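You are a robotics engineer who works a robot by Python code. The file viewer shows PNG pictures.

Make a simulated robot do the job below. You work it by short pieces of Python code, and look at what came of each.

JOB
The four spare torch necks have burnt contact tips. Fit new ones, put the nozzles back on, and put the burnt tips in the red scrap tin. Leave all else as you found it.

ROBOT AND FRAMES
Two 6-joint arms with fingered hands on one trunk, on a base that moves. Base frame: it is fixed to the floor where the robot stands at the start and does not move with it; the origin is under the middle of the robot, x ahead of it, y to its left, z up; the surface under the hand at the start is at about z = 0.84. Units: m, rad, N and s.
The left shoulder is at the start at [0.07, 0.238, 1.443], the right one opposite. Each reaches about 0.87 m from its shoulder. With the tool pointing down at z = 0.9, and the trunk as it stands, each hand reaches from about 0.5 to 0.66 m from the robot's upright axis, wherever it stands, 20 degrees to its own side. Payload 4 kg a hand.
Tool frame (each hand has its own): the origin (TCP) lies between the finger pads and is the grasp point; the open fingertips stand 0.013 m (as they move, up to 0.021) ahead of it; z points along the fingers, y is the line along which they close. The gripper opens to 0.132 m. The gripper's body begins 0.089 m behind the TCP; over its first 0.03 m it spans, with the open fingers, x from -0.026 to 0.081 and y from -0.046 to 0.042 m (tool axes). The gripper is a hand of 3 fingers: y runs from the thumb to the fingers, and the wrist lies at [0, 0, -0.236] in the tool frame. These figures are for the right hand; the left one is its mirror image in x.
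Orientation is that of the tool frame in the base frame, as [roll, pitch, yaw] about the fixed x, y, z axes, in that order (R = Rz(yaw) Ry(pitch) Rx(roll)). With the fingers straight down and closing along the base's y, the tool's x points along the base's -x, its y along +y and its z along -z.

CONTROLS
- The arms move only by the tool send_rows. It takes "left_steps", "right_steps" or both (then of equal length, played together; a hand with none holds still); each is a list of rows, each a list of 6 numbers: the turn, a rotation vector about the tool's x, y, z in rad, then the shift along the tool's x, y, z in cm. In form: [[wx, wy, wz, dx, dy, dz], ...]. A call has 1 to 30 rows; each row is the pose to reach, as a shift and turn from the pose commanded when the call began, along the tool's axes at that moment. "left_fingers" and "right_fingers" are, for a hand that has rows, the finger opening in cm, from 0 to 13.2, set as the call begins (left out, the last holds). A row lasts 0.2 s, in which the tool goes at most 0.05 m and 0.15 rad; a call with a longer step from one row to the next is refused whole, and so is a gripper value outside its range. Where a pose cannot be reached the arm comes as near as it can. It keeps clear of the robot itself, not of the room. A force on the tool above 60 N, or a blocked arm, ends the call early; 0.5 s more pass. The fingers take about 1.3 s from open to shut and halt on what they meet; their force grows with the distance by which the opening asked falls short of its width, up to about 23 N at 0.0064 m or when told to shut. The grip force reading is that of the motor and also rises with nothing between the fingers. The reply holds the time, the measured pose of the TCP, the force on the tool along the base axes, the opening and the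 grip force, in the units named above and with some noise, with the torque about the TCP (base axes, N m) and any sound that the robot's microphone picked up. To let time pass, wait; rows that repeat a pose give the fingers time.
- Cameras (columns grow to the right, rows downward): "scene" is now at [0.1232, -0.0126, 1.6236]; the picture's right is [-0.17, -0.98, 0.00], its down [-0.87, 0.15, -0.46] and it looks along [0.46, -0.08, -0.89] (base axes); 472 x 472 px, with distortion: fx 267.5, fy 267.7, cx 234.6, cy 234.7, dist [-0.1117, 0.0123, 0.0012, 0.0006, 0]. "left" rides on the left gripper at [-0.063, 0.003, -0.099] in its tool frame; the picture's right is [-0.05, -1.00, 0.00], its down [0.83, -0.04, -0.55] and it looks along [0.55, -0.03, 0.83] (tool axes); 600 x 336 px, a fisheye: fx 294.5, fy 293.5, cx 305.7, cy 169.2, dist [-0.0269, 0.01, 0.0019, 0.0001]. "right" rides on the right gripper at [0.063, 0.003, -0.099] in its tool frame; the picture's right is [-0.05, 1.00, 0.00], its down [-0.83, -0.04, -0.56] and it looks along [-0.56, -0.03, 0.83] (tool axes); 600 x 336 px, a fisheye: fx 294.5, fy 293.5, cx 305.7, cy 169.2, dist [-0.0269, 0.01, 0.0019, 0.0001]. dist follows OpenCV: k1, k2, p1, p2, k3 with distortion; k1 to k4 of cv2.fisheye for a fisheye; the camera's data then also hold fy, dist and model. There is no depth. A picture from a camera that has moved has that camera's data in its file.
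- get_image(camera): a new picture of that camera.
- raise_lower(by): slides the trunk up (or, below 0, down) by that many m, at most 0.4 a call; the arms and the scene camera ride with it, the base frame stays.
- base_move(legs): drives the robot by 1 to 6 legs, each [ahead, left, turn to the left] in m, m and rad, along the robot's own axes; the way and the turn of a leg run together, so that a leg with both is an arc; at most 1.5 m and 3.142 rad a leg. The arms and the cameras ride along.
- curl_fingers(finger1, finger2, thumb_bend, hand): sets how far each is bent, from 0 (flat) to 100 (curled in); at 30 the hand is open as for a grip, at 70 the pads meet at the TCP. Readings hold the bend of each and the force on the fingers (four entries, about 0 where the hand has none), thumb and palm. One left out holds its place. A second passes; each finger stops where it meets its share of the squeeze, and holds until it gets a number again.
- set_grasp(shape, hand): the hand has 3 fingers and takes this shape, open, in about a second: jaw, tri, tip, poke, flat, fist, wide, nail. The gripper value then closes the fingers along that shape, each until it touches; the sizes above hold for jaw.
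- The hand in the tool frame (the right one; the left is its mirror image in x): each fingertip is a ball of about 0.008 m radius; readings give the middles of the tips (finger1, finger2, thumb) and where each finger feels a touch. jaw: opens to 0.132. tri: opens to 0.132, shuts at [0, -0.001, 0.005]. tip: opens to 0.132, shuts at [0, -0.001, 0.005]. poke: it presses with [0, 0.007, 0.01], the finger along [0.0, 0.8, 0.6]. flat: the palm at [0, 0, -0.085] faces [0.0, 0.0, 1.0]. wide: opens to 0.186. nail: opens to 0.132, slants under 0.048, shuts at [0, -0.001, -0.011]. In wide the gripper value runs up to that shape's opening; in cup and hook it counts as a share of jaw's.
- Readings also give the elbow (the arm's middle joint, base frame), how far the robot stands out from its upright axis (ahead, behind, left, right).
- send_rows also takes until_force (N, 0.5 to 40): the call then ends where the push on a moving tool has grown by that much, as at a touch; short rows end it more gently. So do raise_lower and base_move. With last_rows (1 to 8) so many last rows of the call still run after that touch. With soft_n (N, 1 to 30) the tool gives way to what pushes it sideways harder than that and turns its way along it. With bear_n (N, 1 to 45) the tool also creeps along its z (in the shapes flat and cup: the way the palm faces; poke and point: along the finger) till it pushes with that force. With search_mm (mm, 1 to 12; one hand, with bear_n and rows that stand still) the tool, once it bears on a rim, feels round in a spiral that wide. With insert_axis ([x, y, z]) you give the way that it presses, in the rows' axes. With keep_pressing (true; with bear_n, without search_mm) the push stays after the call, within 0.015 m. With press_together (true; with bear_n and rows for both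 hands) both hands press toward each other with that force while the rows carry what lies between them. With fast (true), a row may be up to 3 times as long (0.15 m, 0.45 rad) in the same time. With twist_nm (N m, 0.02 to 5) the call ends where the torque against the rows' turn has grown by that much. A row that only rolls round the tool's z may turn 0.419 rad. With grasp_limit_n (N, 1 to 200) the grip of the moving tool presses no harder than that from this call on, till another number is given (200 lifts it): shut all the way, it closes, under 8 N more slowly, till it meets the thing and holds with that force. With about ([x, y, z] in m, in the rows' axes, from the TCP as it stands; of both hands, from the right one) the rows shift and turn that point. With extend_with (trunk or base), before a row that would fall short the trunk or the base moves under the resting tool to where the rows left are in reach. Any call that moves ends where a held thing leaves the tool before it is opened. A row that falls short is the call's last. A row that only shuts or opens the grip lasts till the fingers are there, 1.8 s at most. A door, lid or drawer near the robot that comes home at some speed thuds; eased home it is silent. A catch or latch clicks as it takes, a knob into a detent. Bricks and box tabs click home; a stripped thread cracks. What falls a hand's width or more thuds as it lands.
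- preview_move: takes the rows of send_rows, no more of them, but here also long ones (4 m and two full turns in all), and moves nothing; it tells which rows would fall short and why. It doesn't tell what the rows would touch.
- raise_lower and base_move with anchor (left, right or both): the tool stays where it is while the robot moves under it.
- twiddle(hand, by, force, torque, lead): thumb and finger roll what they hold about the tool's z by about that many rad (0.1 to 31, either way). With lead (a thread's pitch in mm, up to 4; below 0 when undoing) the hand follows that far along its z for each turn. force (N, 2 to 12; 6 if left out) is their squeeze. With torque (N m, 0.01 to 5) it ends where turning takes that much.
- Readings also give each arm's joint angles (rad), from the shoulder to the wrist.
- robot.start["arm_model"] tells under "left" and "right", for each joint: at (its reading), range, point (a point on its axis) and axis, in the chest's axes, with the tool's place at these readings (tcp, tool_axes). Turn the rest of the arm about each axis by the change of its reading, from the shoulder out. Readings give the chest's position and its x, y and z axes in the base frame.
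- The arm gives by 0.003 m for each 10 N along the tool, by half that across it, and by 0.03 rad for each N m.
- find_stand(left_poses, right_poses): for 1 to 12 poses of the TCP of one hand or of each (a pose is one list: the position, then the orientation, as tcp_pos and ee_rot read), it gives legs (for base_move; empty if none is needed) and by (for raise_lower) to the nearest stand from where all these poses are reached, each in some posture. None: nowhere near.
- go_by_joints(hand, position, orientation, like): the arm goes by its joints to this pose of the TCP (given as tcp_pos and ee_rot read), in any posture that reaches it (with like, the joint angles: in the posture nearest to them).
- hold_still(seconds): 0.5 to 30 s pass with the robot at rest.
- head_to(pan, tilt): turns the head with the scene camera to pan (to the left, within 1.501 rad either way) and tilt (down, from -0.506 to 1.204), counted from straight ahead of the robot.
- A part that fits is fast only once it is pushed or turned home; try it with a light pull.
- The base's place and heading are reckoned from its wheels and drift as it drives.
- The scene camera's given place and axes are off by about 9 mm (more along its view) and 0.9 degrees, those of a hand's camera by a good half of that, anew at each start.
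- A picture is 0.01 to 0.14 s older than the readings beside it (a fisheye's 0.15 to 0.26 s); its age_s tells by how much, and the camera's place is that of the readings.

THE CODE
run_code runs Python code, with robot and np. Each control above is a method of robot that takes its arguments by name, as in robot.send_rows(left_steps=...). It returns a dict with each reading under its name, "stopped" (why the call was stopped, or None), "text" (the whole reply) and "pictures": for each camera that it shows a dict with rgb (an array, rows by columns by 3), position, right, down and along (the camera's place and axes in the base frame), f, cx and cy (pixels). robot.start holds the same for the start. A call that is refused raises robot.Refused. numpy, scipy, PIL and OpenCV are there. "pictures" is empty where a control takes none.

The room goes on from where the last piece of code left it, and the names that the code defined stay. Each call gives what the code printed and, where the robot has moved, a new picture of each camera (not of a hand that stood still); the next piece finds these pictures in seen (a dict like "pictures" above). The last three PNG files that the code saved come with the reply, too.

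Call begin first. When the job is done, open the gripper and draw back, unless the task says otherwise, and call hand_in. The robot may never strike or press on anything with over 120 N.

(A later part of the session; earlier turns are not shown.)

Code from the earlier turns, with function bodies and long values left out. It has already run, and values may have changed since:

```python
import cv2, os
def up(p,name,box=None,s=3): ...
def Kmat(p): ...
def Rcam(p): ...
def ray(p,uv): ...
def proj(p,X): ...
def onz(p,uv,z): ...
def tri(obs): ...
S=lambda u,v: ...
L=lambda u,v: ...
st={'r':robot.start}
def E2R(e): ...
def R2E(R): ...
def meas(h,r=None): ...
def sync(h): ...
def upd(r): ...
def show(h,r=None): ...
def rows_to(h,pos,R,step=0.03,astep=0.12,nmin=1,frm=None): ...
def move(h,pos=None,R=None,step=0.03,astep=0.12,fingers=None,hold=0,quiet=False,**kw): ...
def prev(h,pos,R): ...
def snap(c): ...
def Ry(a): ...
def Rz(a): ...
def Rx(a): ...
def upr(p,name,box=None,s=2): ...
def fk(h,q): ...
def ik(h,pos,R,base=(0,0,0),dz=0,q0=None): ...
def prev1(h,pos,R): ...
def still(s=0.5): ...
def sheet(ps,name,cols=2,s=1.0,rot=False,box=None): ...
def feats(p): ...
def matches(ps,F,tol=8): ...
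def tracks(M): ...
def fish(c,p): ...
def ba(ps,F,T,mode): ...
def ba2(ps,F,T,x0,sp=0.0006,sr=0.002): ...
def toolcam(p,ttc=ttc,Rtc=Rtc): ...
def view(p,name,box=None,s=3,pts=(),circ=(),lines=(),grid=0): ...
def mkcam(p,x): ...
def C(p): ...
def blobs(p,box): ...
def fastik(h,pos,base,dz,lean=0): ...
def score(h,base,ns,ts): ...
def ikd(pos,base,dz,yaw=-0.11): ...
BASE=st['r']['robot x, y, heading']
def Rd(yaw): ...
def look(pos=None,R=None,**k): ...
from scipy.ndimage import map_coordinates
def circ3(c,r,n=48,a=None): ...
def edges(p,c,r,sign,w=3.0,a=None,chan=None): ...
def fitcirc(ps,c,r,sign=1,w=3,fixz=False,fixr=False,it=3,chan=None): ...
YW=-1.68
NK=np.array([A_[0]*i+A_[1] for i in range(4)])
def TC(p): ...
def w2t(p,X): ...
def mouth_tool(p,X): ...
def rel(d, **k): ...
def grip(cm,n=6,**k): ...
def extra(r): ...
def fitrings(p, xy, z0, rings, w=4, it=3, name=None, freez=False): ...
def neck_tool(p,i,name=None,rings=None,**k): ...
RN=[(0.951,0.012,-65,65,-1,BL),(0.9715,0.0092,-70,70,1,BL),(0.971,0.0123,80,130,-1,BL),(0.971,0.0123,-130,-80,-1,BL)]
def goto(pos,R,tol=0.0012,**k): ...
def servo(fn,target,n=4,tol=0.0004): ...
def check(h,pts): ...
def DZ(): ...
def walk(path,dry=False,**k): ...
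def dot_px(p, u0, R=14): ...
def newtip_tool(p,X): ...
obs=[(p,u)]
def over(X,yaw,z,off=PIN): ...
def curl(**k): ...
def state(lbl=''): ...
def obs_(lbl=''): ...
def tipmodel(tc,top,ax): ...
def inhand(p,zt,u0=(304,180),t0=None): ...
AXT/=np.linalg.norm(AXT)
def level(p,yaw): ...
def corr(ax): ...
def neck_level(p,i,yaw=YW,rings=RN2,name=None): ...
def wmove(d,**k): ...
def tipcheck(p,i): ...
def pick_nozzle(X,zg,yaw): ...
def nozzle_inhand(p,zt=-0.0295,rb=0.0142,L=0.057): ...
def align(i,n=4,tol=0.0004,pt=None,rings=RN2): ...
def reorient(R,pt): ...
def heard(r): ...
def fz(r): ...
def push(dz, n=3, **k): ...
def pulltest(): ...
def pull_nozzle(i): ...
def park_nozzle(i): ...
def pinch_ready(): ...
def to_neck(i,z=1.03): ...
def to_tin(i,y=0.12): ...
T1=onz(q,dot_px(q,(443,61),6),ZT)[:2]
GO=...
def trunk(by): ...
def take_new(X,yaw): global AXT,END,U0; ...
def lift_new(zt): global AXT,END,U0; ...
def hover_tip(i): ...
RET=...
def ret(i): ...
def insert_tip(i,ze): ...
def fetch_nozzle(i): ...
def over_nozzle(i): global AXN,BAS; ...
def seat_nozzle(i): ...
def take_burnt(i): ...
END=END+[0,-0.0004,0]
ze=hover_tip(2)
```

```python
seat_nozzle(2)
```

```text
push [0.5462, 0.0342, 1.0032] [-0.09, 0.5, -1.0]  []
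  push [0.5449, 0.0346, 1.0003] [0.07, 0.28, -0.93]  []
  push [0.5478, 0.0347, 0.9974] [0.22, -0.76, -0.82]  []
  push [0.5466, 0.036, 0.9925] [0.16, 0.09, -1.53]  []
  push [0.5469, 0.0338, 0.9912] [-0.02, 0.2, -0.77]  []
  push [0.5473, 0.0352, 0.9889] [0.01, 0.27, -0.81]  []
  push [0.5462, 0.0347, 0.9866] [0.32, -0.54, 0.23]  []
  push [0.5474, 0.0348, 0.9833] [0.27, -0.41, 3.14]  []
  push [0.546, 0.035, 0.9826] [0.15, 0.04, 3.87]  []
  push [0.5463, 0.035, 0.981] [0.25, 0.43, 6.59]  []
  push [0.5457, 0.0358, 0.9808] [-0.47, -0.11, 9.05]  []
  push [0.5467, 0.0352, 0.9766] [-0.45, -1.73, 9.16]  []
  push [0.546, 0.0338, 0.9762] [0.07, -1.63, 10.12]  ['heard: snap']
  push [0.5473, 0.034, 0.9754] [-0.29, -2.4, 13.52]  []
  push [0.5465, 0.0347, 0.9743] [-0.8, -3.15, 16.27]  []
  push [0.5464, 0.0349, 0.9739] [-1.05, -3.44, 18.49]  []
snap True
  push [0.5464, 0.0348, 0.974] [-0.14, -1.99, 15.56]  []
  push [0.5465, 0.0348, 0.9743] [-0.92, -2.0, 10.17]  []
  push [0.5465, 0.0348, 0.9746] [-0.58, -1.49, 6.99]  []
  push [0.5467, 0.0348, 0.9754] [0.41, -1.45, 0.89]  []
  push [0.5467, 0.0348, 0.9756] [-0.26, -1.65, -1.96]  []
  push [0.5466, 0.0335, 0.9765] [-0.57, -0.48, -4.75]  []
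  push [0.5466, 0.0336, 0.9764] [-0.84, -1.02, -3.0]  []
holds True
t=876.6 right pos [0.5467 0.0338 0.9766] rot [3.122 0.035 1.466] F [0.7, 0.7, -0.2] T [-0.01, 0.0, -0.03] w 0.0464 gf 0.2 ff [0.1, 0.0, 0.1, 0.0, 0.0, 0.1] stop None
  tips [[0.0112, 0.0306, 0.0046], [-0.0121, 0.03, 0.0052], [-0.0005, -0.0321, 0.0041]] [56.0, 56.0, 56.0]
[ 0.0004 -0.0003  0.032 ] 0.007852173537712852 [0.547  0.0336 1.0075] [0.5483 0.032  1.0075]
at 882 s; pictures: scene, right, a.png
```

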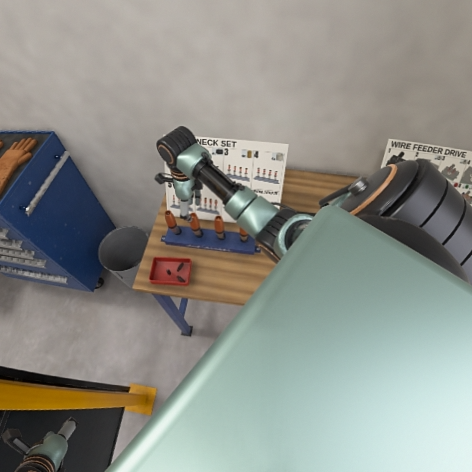

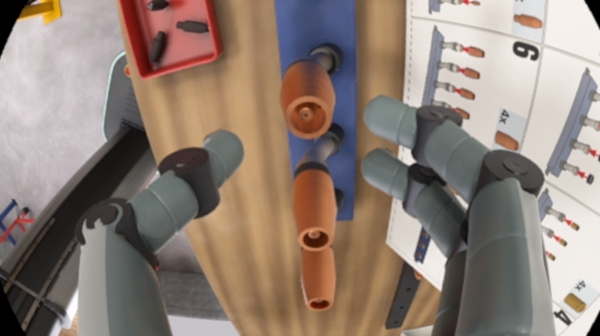

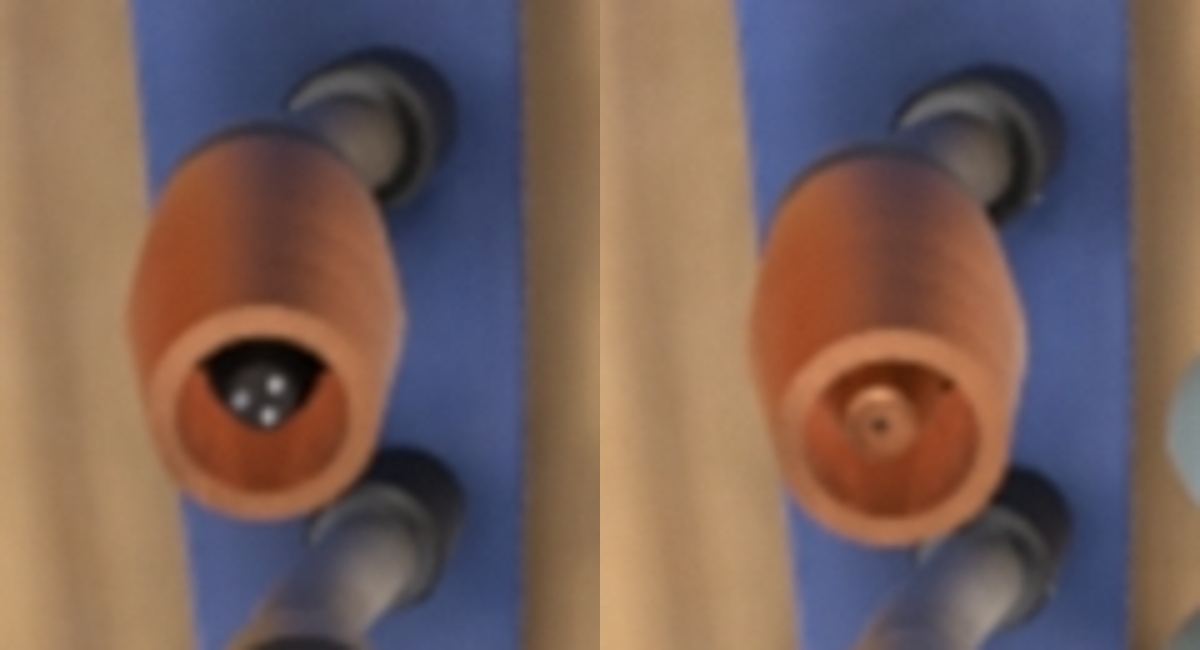

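```python
move('right',[*NK[3][:2],1.04],Rd(YW),quiet=True)
p=pull_nozzle(3); up(p,'b.png',None,1.5)
NOZ,p=park_nozzle(3)
```

```text
servo [-0.63 -0.42] [0.5556 0.1125 1.0304]
  servo [-0.61 -0.37] [0.5556 0.1125 1.0303]
  servo [-0.2  -0.12] [0.5552 0.112  1.03  ]
t=891.4 right pos [0.5557 0.1128 0.9773] rot [ 3.139 -0.002  1.467] F [0.0, -0.2, -0.5] T [0.0, 0.01, 0.0] w 0.0464 gf 0.0 ff [0.0, 0.0, 0.0, 0.1, 0.1, 0.1] stop None
  servo [ 0.68 -0.79] [0.5557 0.1128 0.9773]
  servo [-1.47  0.47] [0.5538 0.1146 0.9788]
  servo [0.78 0.07] [0.5536 0.1115 0.978 ]
t=896.9 right pos [0.5533 0.1111 0.9778] rot [3.141 0.    1.467] F [-1.3, -0.8, -0.1] T [-0.01, 0.02, 0.0] w 0.0225 gf 15.9 ff [7.8, 5.3, 0.0, 0.1, 14.4, 0.0] stop None
  tips [[0.0114, 0.0192, 0.0048], [-0.0124, 0.0167, 0.0046], [-0.0001, -0.0202, 0.0042]] [63.0, 65.0, 63.0]
  > right_mean force: [-0.7, -0.12, 0.06]
  > right_touch: [[0.0089, 0.0142, 0.005], [-0.0065, 0.0127, 0.0052], [0.002, -0.0139, 0.0049]]
  push [0.5535, 0.111, 0.9783] [-2.6, -1.7, -4.5]  []
  push [0.554, 0.1106, 0.9788] [-0.6, -1.2, -9.6]  []
  push [0.5549, 0.1101, 0.9865] [-0.1, -1.1, -0.4]  ['heard: pop']
  push [0.5543, 0.1106, 0.9895] [0.1, 0.1, -0.3]  []
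  push [0.5552, 0.1117, 0.9925] [0.5, 0.0, -0.2]  []
  push [0.5548, 0.1114, 0.9958] [-0.4, -0.4, -0.8]  []
  push [0.5548, 0.1117, 0.9993] [-0.4, 0.1, -1.1]  []
  mouth [  1.1433   2.7624 -29.5   ] 0.06 base [ 2.7205  0.7306 27.5   ] 0.12 20 tilt [ 1.5837 -2.0403]
t=907.4 right pos [0.5549 0.1122 1.0538] rot [ 3.14  -0.003  1.469] F [1.2, 0.0, -0.2] T [0.01, 0.0, 0.01] w 0.0228 gf 23.0 ff [13.0, 8.8, 0.0, 0.0, 19.8, 0.1] stop None
t=912.6 right pos [ 0.4329 -0.0901  0.8833] rot [ 3.142 -0.001  1.469] F [0.2, -0.5, -0.6] T [0.03, 0.02, -0.02] w 0.023 gf 23.0 ff [13.0, 8.6, 0.0, 0.1, 19.6, 0.1] stop None
t=915.6 right pos [ 0.4317 -0.0906  0.8653] rot [ 3.14  -0.001  1.469] F [-1.2, -0.5, 0.0] T [-0.02, -0.02, 0.04] w 0.023 gf 23.1 ff [14.2, 8.9, 0.1, 0.0, 21.0, 0.1] stop stopped in row 13 (right hand): the force on the tool changed by as much as was asked; the commanded pose now lies on the row's line, as far along as the tool got
t=917.8 right pos [ 0.4318 -0.0909  0.8655] rot [ 3.14  -0.001  1.469] F [0.3, -0.3, -0.5] T [-0.02, -0.01, -0.02] w 0.047 gf 0.0 ff [0.2, 0.0, 0.0, 0.0, 0.0, 0.0] stop None
  tips [[0.0117, 0.0316, 0.0048], [-0.0122, 0.0313, 0.0038], [0.0001, -0.0323, 0.004]] [56.0, 56.0, 56.0]
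parked [ 0.4341 -0.0884  0.8955] 0.00807590064351423 0.028206959744825517
at 920 s; pictures: scene, right, b.png
```

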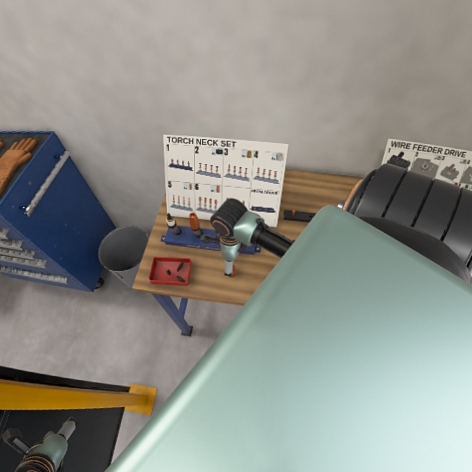

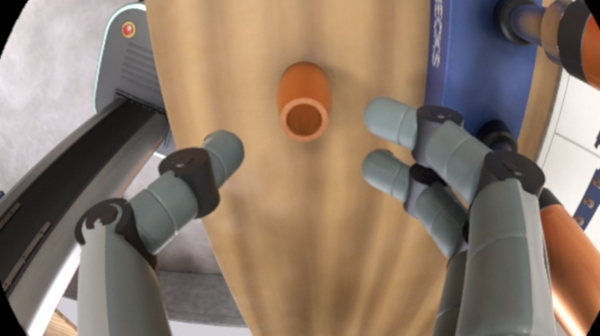

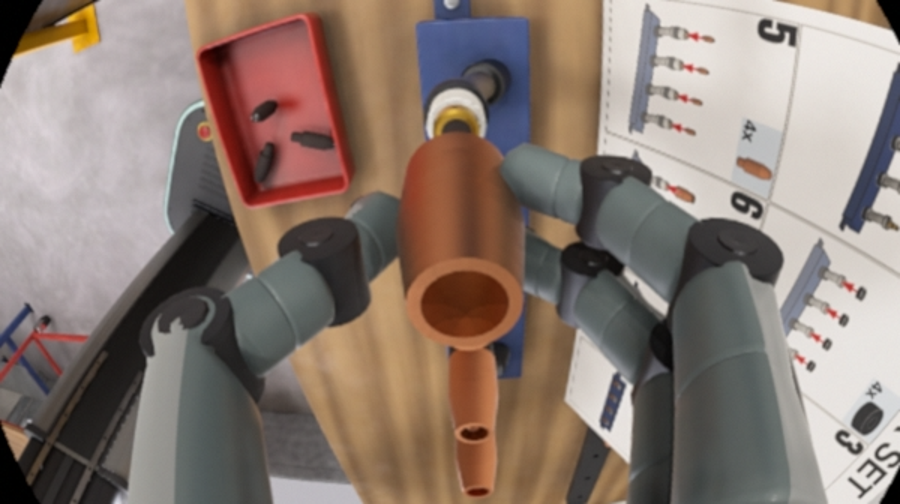

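```python
def take_burnt(i,off=[-0.0058,0.0005]):
    goto(*over(NK[i],YW,1.02,off=off))
    p=servo(lambda p:neck_level(p,i,rings=RN)[0],off,n=2,tol=0.0008)
    r=rel([0,0,meas('right')[0][2]-0.9955],step=0.006,until_force=3); assert not r['stopped']
    p=servo(lambda p:neck_level(p,i)[0],off,n=6,tol=0.0006); seq=[p]
    upd(robot.curl_fingers(hand='right',thumb_bend=68.9)); still(0.5)
    upd(robot.curl_fingers(hand='right',finger2=74)); still(0.8)
    seq.append(look()); state('pinch')
    r=wmove([0,0,0.004],step=0.002,until_force=3); seq.append(look()); state('4mm')
    ff=st['r']['right_finger forces']
    if min(ff[1],ff[4])<1.7: upd(robot.curl_fingers(hand='right',finger2=74.5)); still(1); state('firm')
    ff=st['r']['right_finger forces']
    if ff[1]>1.5 and ff[4]>1.5 and not r['stopped']:
        r=wmove([0,0,0.04],step=0.005,until_force=3); seq.append(look()); state('out')
    sheet([np.array(view(q,None,(250,70,360,210),3.6)) for q in seq],'a.png',4)
rel([0,0,-0.02],quiet=True); pinch_ready(); to_neck(3); take_burnt(3)
```

```text
t=925.3 right pos [ 0.4319 -0.0882  0.9435] rot [ 3.139 -0.001  1.468] F [0.3, 0.1, 0.4] T [0.01, -0.01, 0.0] w 0.025 gf 0.0 ff [0.1, 0.0, 0.0, 0.1, 0.1, 0.1] stop None
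  tips [[0.0116, 0.0208, 0.0059], [-0.012, 0.0202, 0.0048], [0.0001, -0.0216, 0.0043]] [62.0, 62.0, 63.0]
t=930.4 right pos [0.5463 0.1135 1.029 ] rot [ 3.141 -0.001  1.461] F [0.5, 0.2, 0.1] T [0.05, 0.01, -0.02] w 0.0362 gf 0.1 ff [0.0, 0.1, 0.1, 0.0, 0.0, 0.0] stop None
  servo [1.07 1.36] [0.5549 0.1196 1.02  ]
  servo [-0.04 -0.22] [0.5555 0.1184 1.022 ]
t=936.7 right pos [0.5571 0.1194 0.9942] rot [ 3.141 -0.001  1.461] F [-0.7, -0.3, -0.4] T [-0.03, -0.04, 0.01] w 0.0362 gf 0.0 ff [0.0, 0.0, 0.1, 0.1, 0.1, 0.0] stop None
  servo [ 0.96 -0.36] [0.5573 0.1193 0.9944]
  servo [ 0.37 -0.25] [0.5568 0.1201 0.9937]
pinch t=942.4 [0.5567, 0.1201, 0.9936] ff [0.0, 2.3] 2.5 tips [[-0.0123, 0.0112, 0.0035], [0.0003, -0.0118, 0.0037]] [56.0, 69.0, 68.0] mean [-0.81, -0.06, 0.0]
4mm t=944.0 [0.5572, 0.1212, 0.9987] ff [0.1, 2.5] 2.4 tips [[-0.0123, 0.0112, 0.0035], [0.0003, -0.0118, 0.0037]] [56.0, 69.0, 68.0] mean [-0.01, -0.26, -0.3]
out t=946.9 [0.5551, 0.1208, 1.0394] ff [0.1, 2.4] 2.4 tips [[-0.0123, 0.0112, 0.0035], [0.0003, -0.0118, 0.0037]] [56.0, 69.0, 68.0] mean [0.3, -0.11, -0.37]
at 947 s; pictures: scene, right, a.png
```

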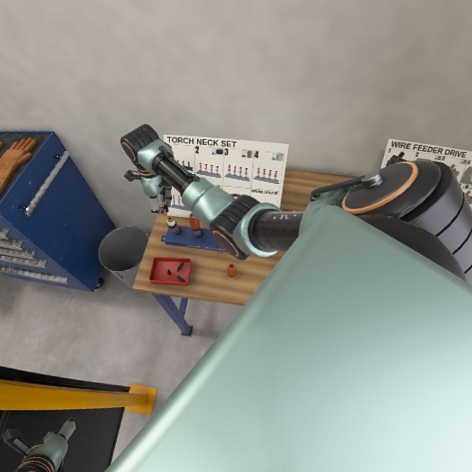

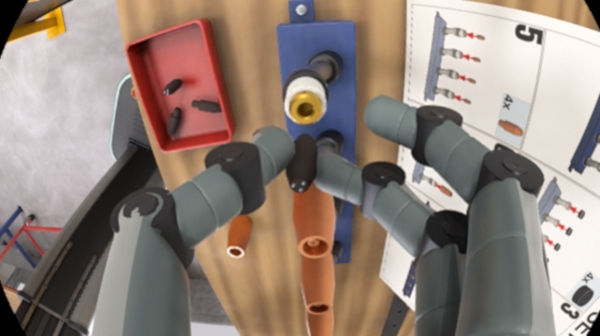

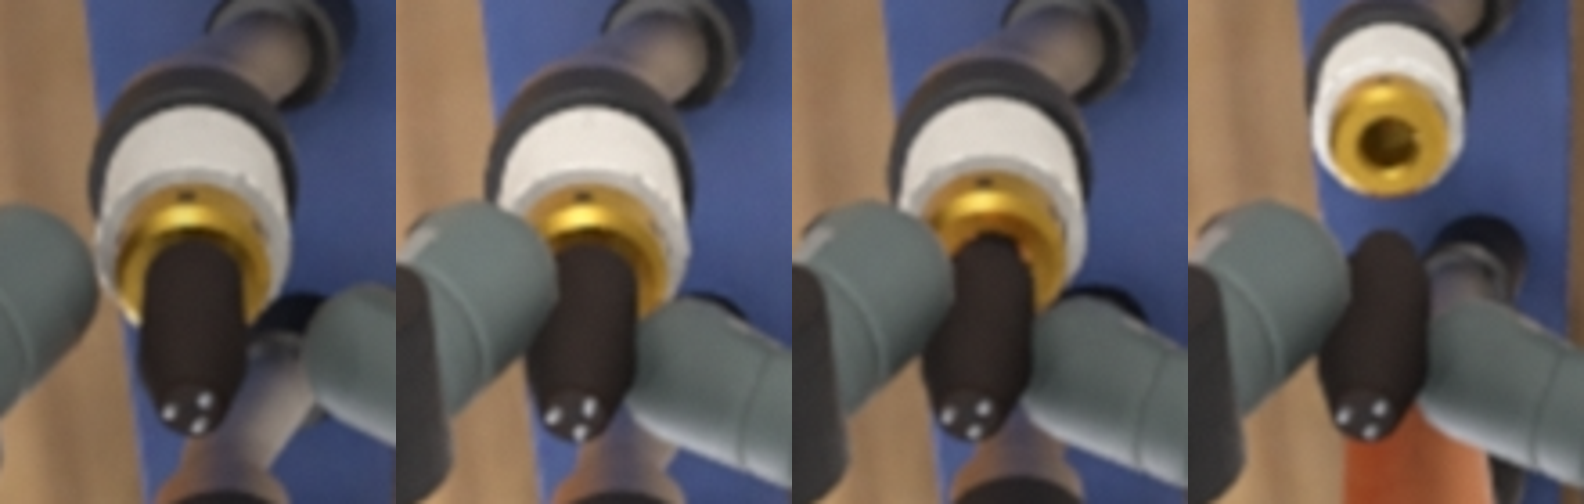

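```python
to_tin(3,0.09)
```

```text
t=951.9 right pos [0.4279 0.09   0.92  ] rot [ 3.141 -0.001  1.461] F [0.6, -0.3, -0.2] T [0.01, -0.01, -0.01] w 0.0297 gf 2.7 ff [0.1, 2.4, 0.1, 0.0, 2.4, 0.1] stop None
over tin t=952.5 [0.4279, 0.0898, 0.9199] ff [0.0, 2.5] 2.4 tips [[-0.0123, 0.0112, 0.0035], [0.0003, -0.0118, 0.0037]] [56.0, 69.0, 68.0] mean [0.23, 0.31, 0.12]
t=954.5 right pos [0.426  0.0898 0.8833] rot [3.141 0.    1.461] F [0.1, -0.7, -0.1] T [0.01, 0.0, 0.01] w 0.0297 gf 2.2 ff [0.0, 2.4, 0.0, 0.0, 2.4, 0.1] stop None
t=955.8 right pos [0.4262 0.0899 0.8837] rot [ 3.141 -0.001  1.461] F [0.8, -0.2, 0.5] T [0.02, 0.0, 0.0] w 0.0367 gf 0.1 ff [0.0, 0.0, 0.0, 0.1, 0.0, 0.0] stop None
  tips [[0.0118, 0.0301, 0.0051], [-0.0118, 0.0212, 0.005], [-0.0004, -0.0195, 0.0041]] [56.0, 63.0, 64.0]
  > right_mean force: [0.15, -0.04, -0.04]
up t=958.0 [0.4254, 0.0901, 0.9331] ff [0.1, 0.0] 0.1 tips [[-0.0118, 0.0212, 0.005], [-0.0004, -0.0195, 0.0041]] [56.0, 62.0, 64.0] mean [0.05, 0.14, 0.1]
at 958 s; pictures: scene, right, a.png
```

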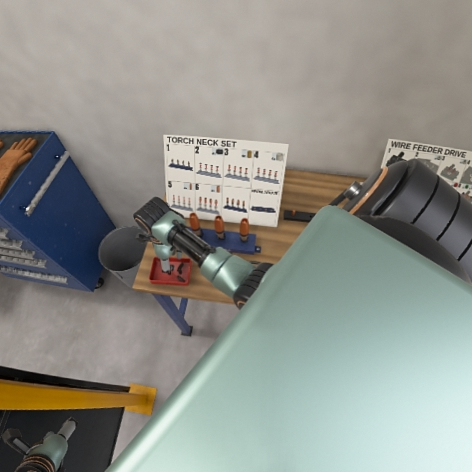

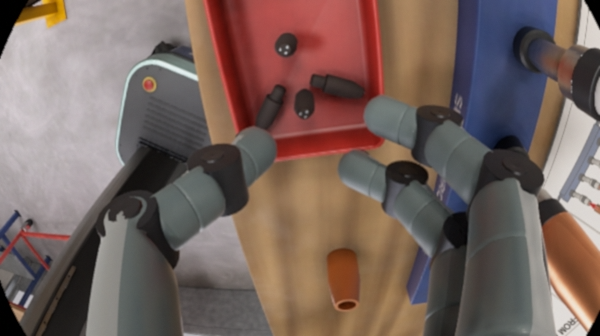

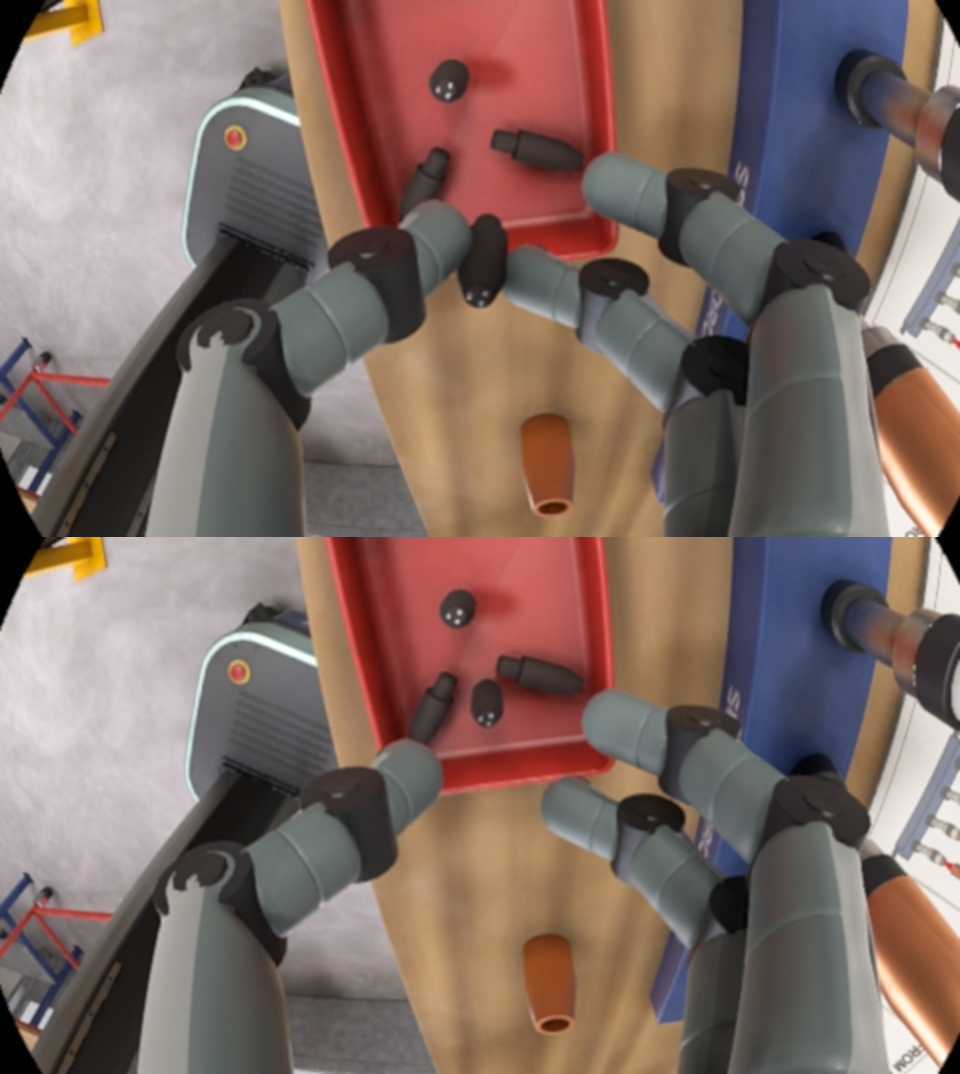

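```python
G1=GO[:5]+[([0.62,-0.36,0.915],1.2),([0.668,-0.345,0.905],1.2)]
print(ikd(np.array([*T1,0.872]),BASE,DZ(),1.2))
assert walk(G1)
p=look(); up(p,'a.png',None,2); print(newtip_tool(p,T1),st['r']['right_joint angles'])
ps_=snap('scene'); up(ps_,'b.png',(240,120,400,260),6)
```

```text
[ 0.1436  0.8003  0.      0.6346  0.9334 -1.0833 -2.5599]
t=970.1 right pos [ 0.6657 -0.3452  0.9066] rot [ 3.139  0.    -1.944] F [0.4, -0.3, -0.3] T [0.0, -0.02, 0.0] w 0.0366 gf 0.1 ff [0.1, 0.1, 0.0, 0.0, 0.0, 0.1] stop None
(array([-0.0288,  0.0051,  0.0263]), array([315.5129, 176.8297])) [-0.122, 0.949, 0.0, 0.908, 1.129, -1.101, -2.438]
at 971 s; pictures: scene, right, a.png, b.png
```

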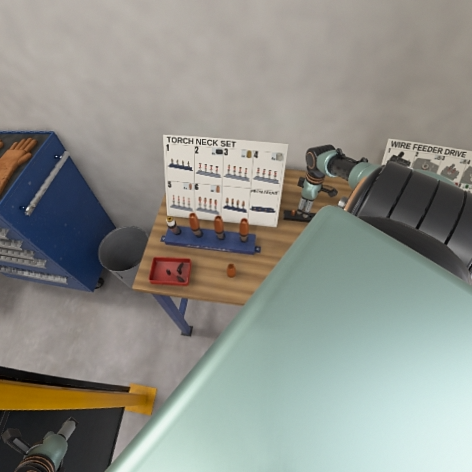

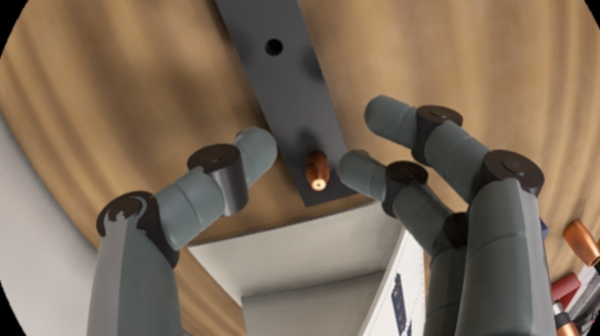

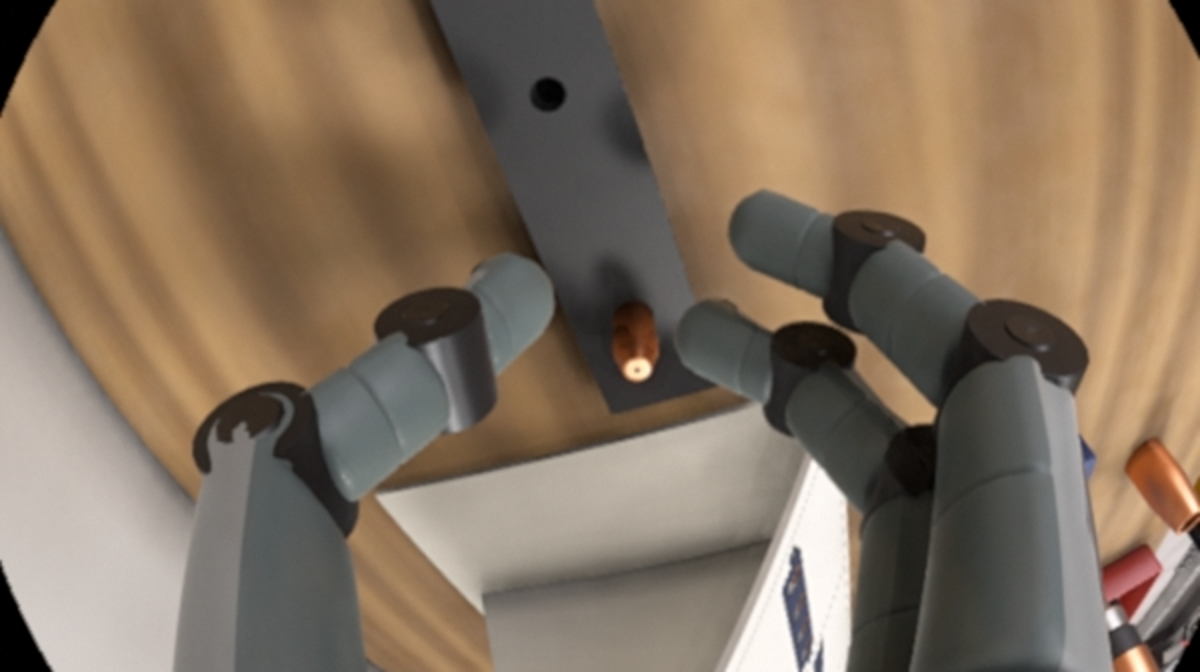

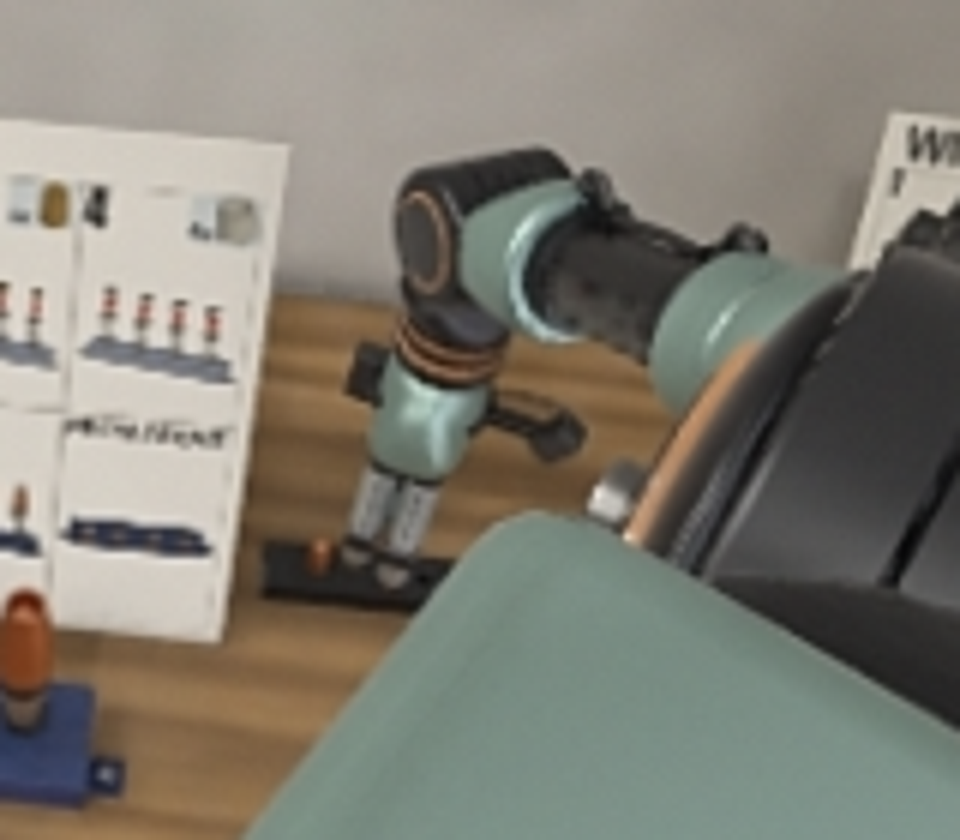

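```python
def dot_px(p,u0,R=14):
    a=p['rgb'].astype(np.float32); g=cv2.GaussianBlur(a@np.array([0.5,0.5,0],np.float32),(0,0),0.6)
    x0,y0=int(round(u0[0])),int(round(u0[1])); ang=np.linspace(0,2*np.pi,16,endpoint=False)
    yy,xx=np.mgrid[y0-R:y0+R+1,x0-R:x0+R+1]
    ring=np.array([map_coordinates(g,[yy+3.6*np.sin(t),xx+4*np.cos(t)],order=1) for t in ang])
    sc=np.sort(ring,0)[1]-g[yy,xx]
    j,i=np.unravel_index(np.argmax(sc),sc.shape); i+=x0-R; j+=y0-R
    k=cv2.GaussianBlur(g,(0,0),3.0)-cv2.GaussianBlur(g,(0,0),0.8)
    w=np.clip(k[j-2:j+3,i-2:i+3]-0.5*k[j-1:j+2,i-1:i+2].max(),0,None); yy,xx=np.mgrid[-2:3,-2:3]
    return np.array([i+(w*xx).sum()/w.sum(),j+(w*yy).sum()/w.sum()])
print([dot_px(q,u+[3,-4])-u for q,u in obs])
c,u=newtip_tool(p,T1); print(c,u,p['tool'][0]+p['tool'][1]@c)
view(p,'a.png',(280,140,360,210),10,pts=[u],grid=10)
```

```text
[array([-0.0362,  0.0713]), array([-0.0385,  0.0267]), array([0.0009, 0.1399])]
[-0.0336  0.0062  0.0263] [318.     184.5068] [ 0.6726 -0.3114  0.88  ]
at 971 s; pictures: a.png
```

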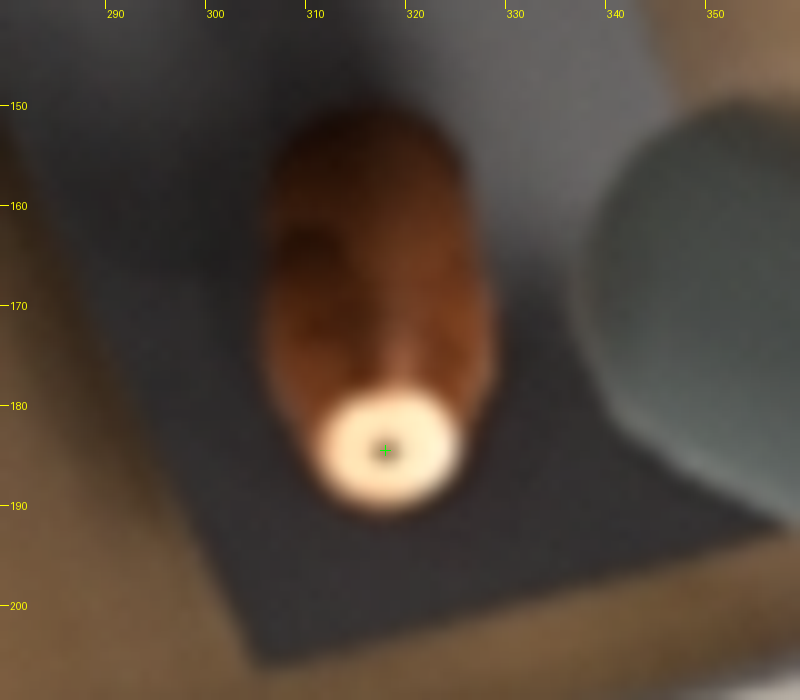

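```python
T1=np.array([0.673,-0.311]); PIN=np.array([-0.0059,0.0005])
r=move('right',*over(T1,1.2,0.9),step=0.006,until_force=3); assert not r['stopped']
zt=take_new(T1,1.2)
```

```text
t=972.9 right pos [ 0.6691 -0.3181  0.903 ] rot [ 3.14  -0.002 -1.944] F [0.3, 0.0, -0.6] T [-0.01, 0.0, 0.01] w 0.0366 gf 0.0 ff [0.0, 0.0, 0.1, 0.1, 0.0, 0.1] stop None
  servo [-0.68 -2.08] [ 0.6697 -0.3171  0.8973]
  servo [0.06 0.09] [ 0.6711 -0.3156  0.8972]
t=978.4 right pos [ 0.6709 -0.3156  0.871 ] rot [ 3.139  0.    -1.944] F [0.3, -0.6, 0.3] T [0.01, 0.01, 0.03] w 0.0366 gf 0.1 ff [0.0, 0.0, 0.0, 0.1, 0.0, 0.0] stop None
  servo [ 1.09 -0.05] [ 0.6709 -0.3154  0.8711]
  servo [-0.   -0.04] [ 0.6712 -0.3155  0.8714]
[-0.0059  0.0005 -0.0086] [303.1041 181.173 ]
pre [2.1505 1.4605]
pinch t=984.5 [0.6712, -0.3159, 0.8712] ff [0.1, 1.1] 1.1 tips [[-0.0124, 0.0108, 0.0044], [-0.0002, -0.0125, 0.004]] [56.0, 69.0, 68.0] mean [0.07, -0.23, -0.1]
[-0.9226  1.677 ]
4mm t=986.1 [0.6729, -0.3179, 0.8748] ff [0.0, 1.1] 1.2 tips [[-0.0124, 0.0108, 0.0044], [-0.0002, -0.0125, 0.004]] [56.0, 69.0, 68.0] mean [-0.01, -0.15, -0.01]
[-1.2151  2.0806]
at 986 s; pictures: scene, right, a.png
```

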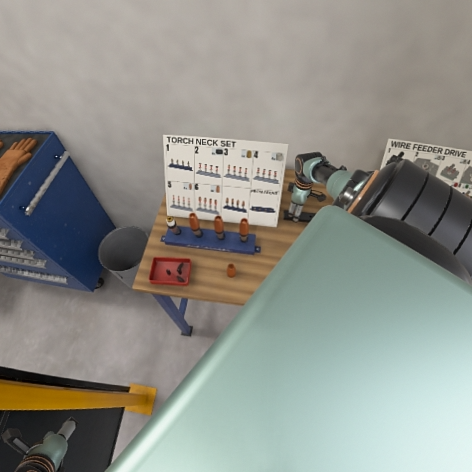

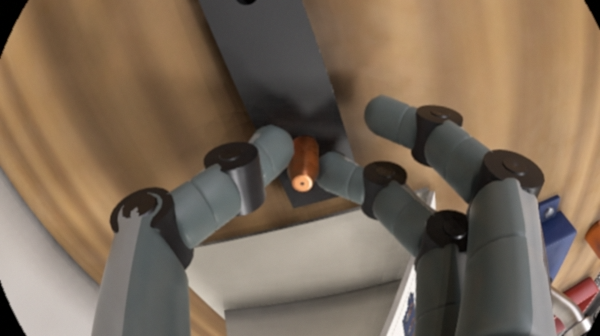

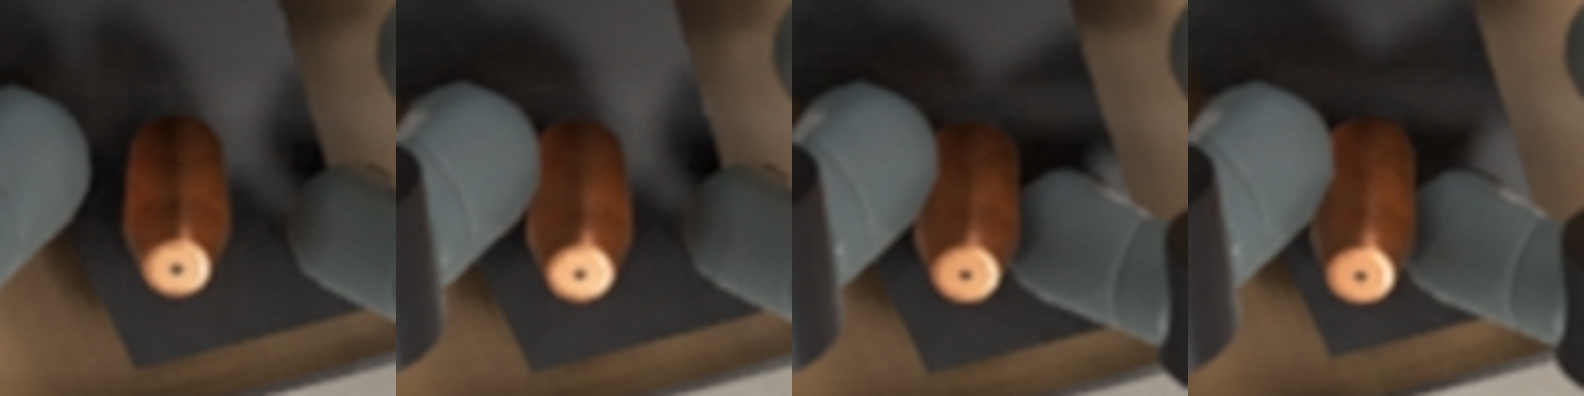

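```python
upd(robot.curl_fingers(hand='right',finger2=74)); still(1.0); p=look(); state('firm'); print(dot_px(p,(302,182)))
ff=st['r']['right_finger forces']; assert min(ff[1],ff[4])>1.6
lift_new(zt)
```

```text
firm t=988.6 [0.6729, -0.3179, 0.8748] ff [0.0, 1.9] 1.9 tips [[-0.0117, 0.0102, 0.0028], [0.0, -0.0135, 0.0037]] [56.0, 70.0, 68.0] mean [-0.29, 0.07, -0.77]
[295.5818 182.7456]
out t=990.8 [0.6708, -0.3178, 0.8915] ff [0.0, 2.0] 1.9 tips [[-0.0117, 0.0102, 0.0028], [0.0, -0.0135, 0.0037]] [56.0, 70.0, 68.0] mean [0.1, 0.01, -0.16]
  top [-6.2928 -2.0772 -8.6   ] end [-7.1147  1.9095 25.1554] tilt deg [-1.3851  6.7183]
at 991 s; pictures: scene, right, b.png
```

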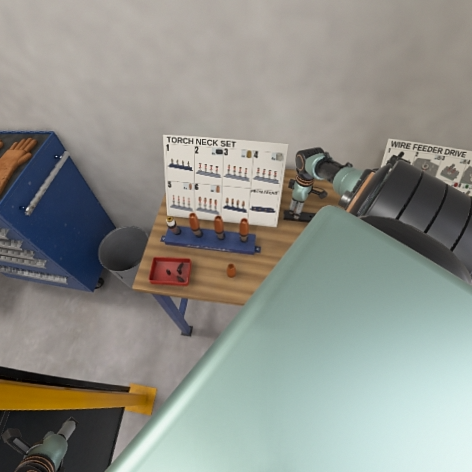

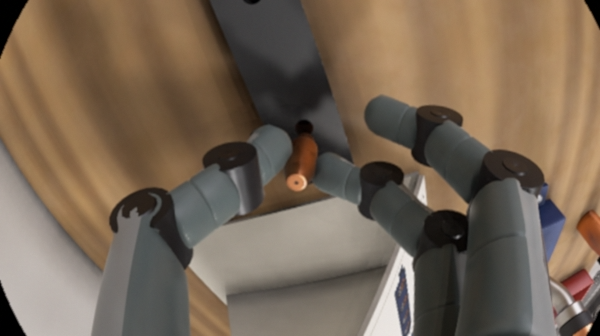

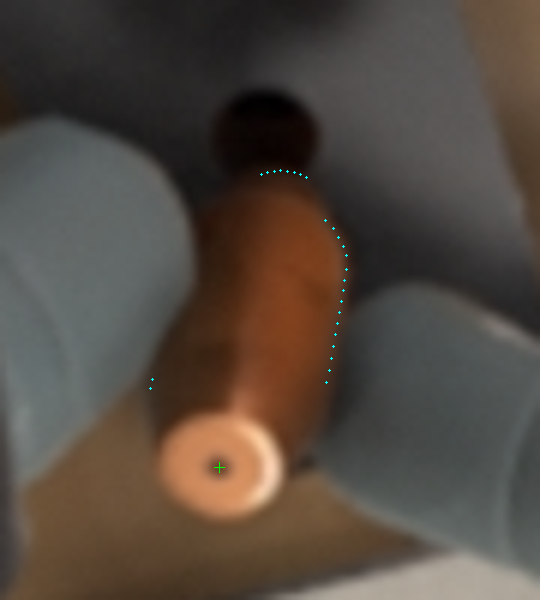

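```python
END=END+[0,-0.0004,0]; AXT=AXT+[0,-0.012,0]; AXT/=np.linalg.norm(AXT)
assert walk([([0.668,-0.345,0.91],1.2),([0.62,-0.36,0.915],1.2)]+RET[1:]+[([0.455,NK[3][1]*0.6-0.02,0.99],YW),([NK[3][0]-0.06,NK[3][1]-0.005,1.025],YW)],step=0.015,astep=0.1)
ze=hover_tip(3)
```

```text
t=1007.6 right pos [0.4933 0.1107 1.0232] rot [3.14  0.001 1.459] F [0.0, -0.3, 0.1] T [0.03, 0.0, -0.02] w 0.0308 gf 1.9 ff [0.1, 1.6, 0.0, 0.0, 1.8, 0.1] stop None
dot moved [0.2564 0.1121]
 t=1008.2 [0.4929, 0.1106, 1.0232] ff [0.0, 1.7] 1.8 tips [[-0.0117, 0.0102, 0.0028], [0.0, -0.0135, 0.0037]] [56.0, 70.0, 68.0] mean [0.07, 0.16, -0.08]
  align [2.08 1.06] end z 0.992 0.12 44
  align [ 0.67 -0.19] end z 0.9926 0.1 44
at 1015 s; pictures: scene, right, a.png
```

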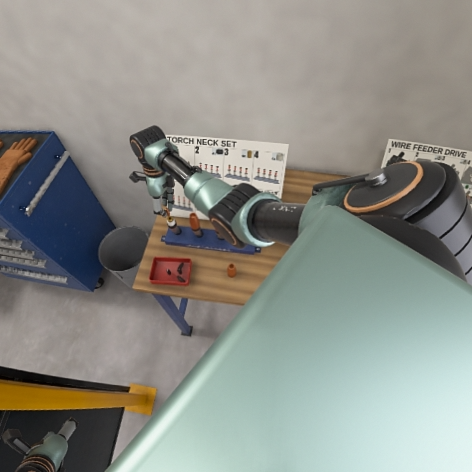

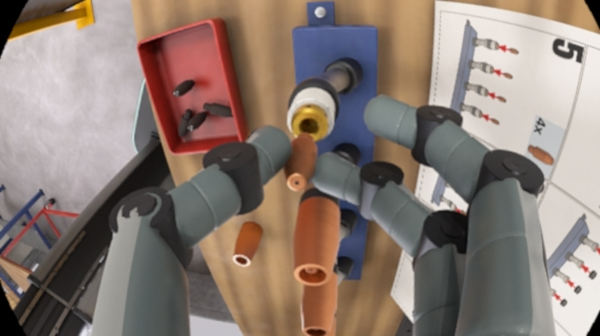

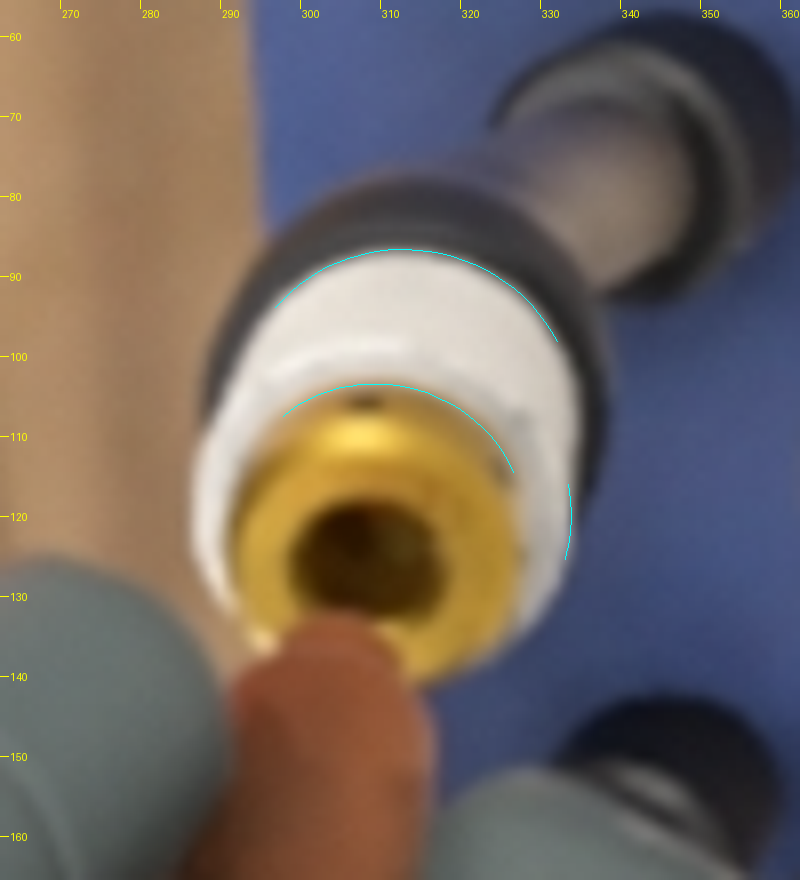

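```python
insert_tip(3,ze)
```

```text
align [ 0.94 -0.44] end z 0.9808 0.15 44
  align [-0.39 -0.36] end z 0.9818 0.13 44
  align [-0.14 -0.32] end z 0.9815 0.11 44
  push [0.558, 0.1204, 1.0025] [-0.12, 0.05, -0.24]  []
  align [-0.25  0.13] end z 0.9771 0.16 44
   dot [ 0.1626 -0.0904]
  push [0.5582, 0.1192, 0.9994] [0.24, -0.26, -0.46]  []
  align [ 0.5  -0.03] end z 0.9741 0.15 44
   dot [-0.0469 -0.3877]
  push [0.5583, 0.1196, 0.9974] [-0.04, -0.26, -0.32]  []
  align [ 0.75 -0.01] end z 0.9721 0.15 44
   dot [ 0.1736 -0.1116]
  push [0.5575, 0.1192, 0.9949] [0.58, -0.55, -0.12]  []
  align [0.92 0.67] end z 0.9695 0.13 44
   dot [-0.7494 -0.428 ]
  push [0.5574, 0.1197, 0.9938] [0.69, -0.07, 0.5]  []
  align [1.22 0.55] end z 0.9685 0.12 44
   dot [-0.4531  0.7112]
  push [0.5588, 0.1186, 0.9935] [0.62, -0.28, 2.3]  []
  align [1.1  0.48] end z 0.9681 0.14 44
   dot [-0.972   2.3382]
  push [0.5584, 0.1209, 0.9922] [0.18, -0.71, 1.03]  []
t=1031.6 right pos [0.5584 0.1209 0.9919] rot [-3.029 -0.015  1.466] F [1.1, 0.6, 0.8] T [0.0, -0.01, 0.02] w 0.0394 gf 0.1 ff [0.0, 0.0, 0.0, 0.0, 0.0, 0.0] stop None
  tips [[0.0118, 0.0301, 0.0051], [-0.0125, 0.0184, 0.0053], [-0.0001, -0.0221, 0.0042]] [56.0, 64.0, 63.0]
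  > right_mean force: [0.19, -0.07, 0.1]
  tip top off axis (mm) [-0.6406 -0.2309] 0.14
landed True
at 1037 s; pictures: scene, right, a.png
```

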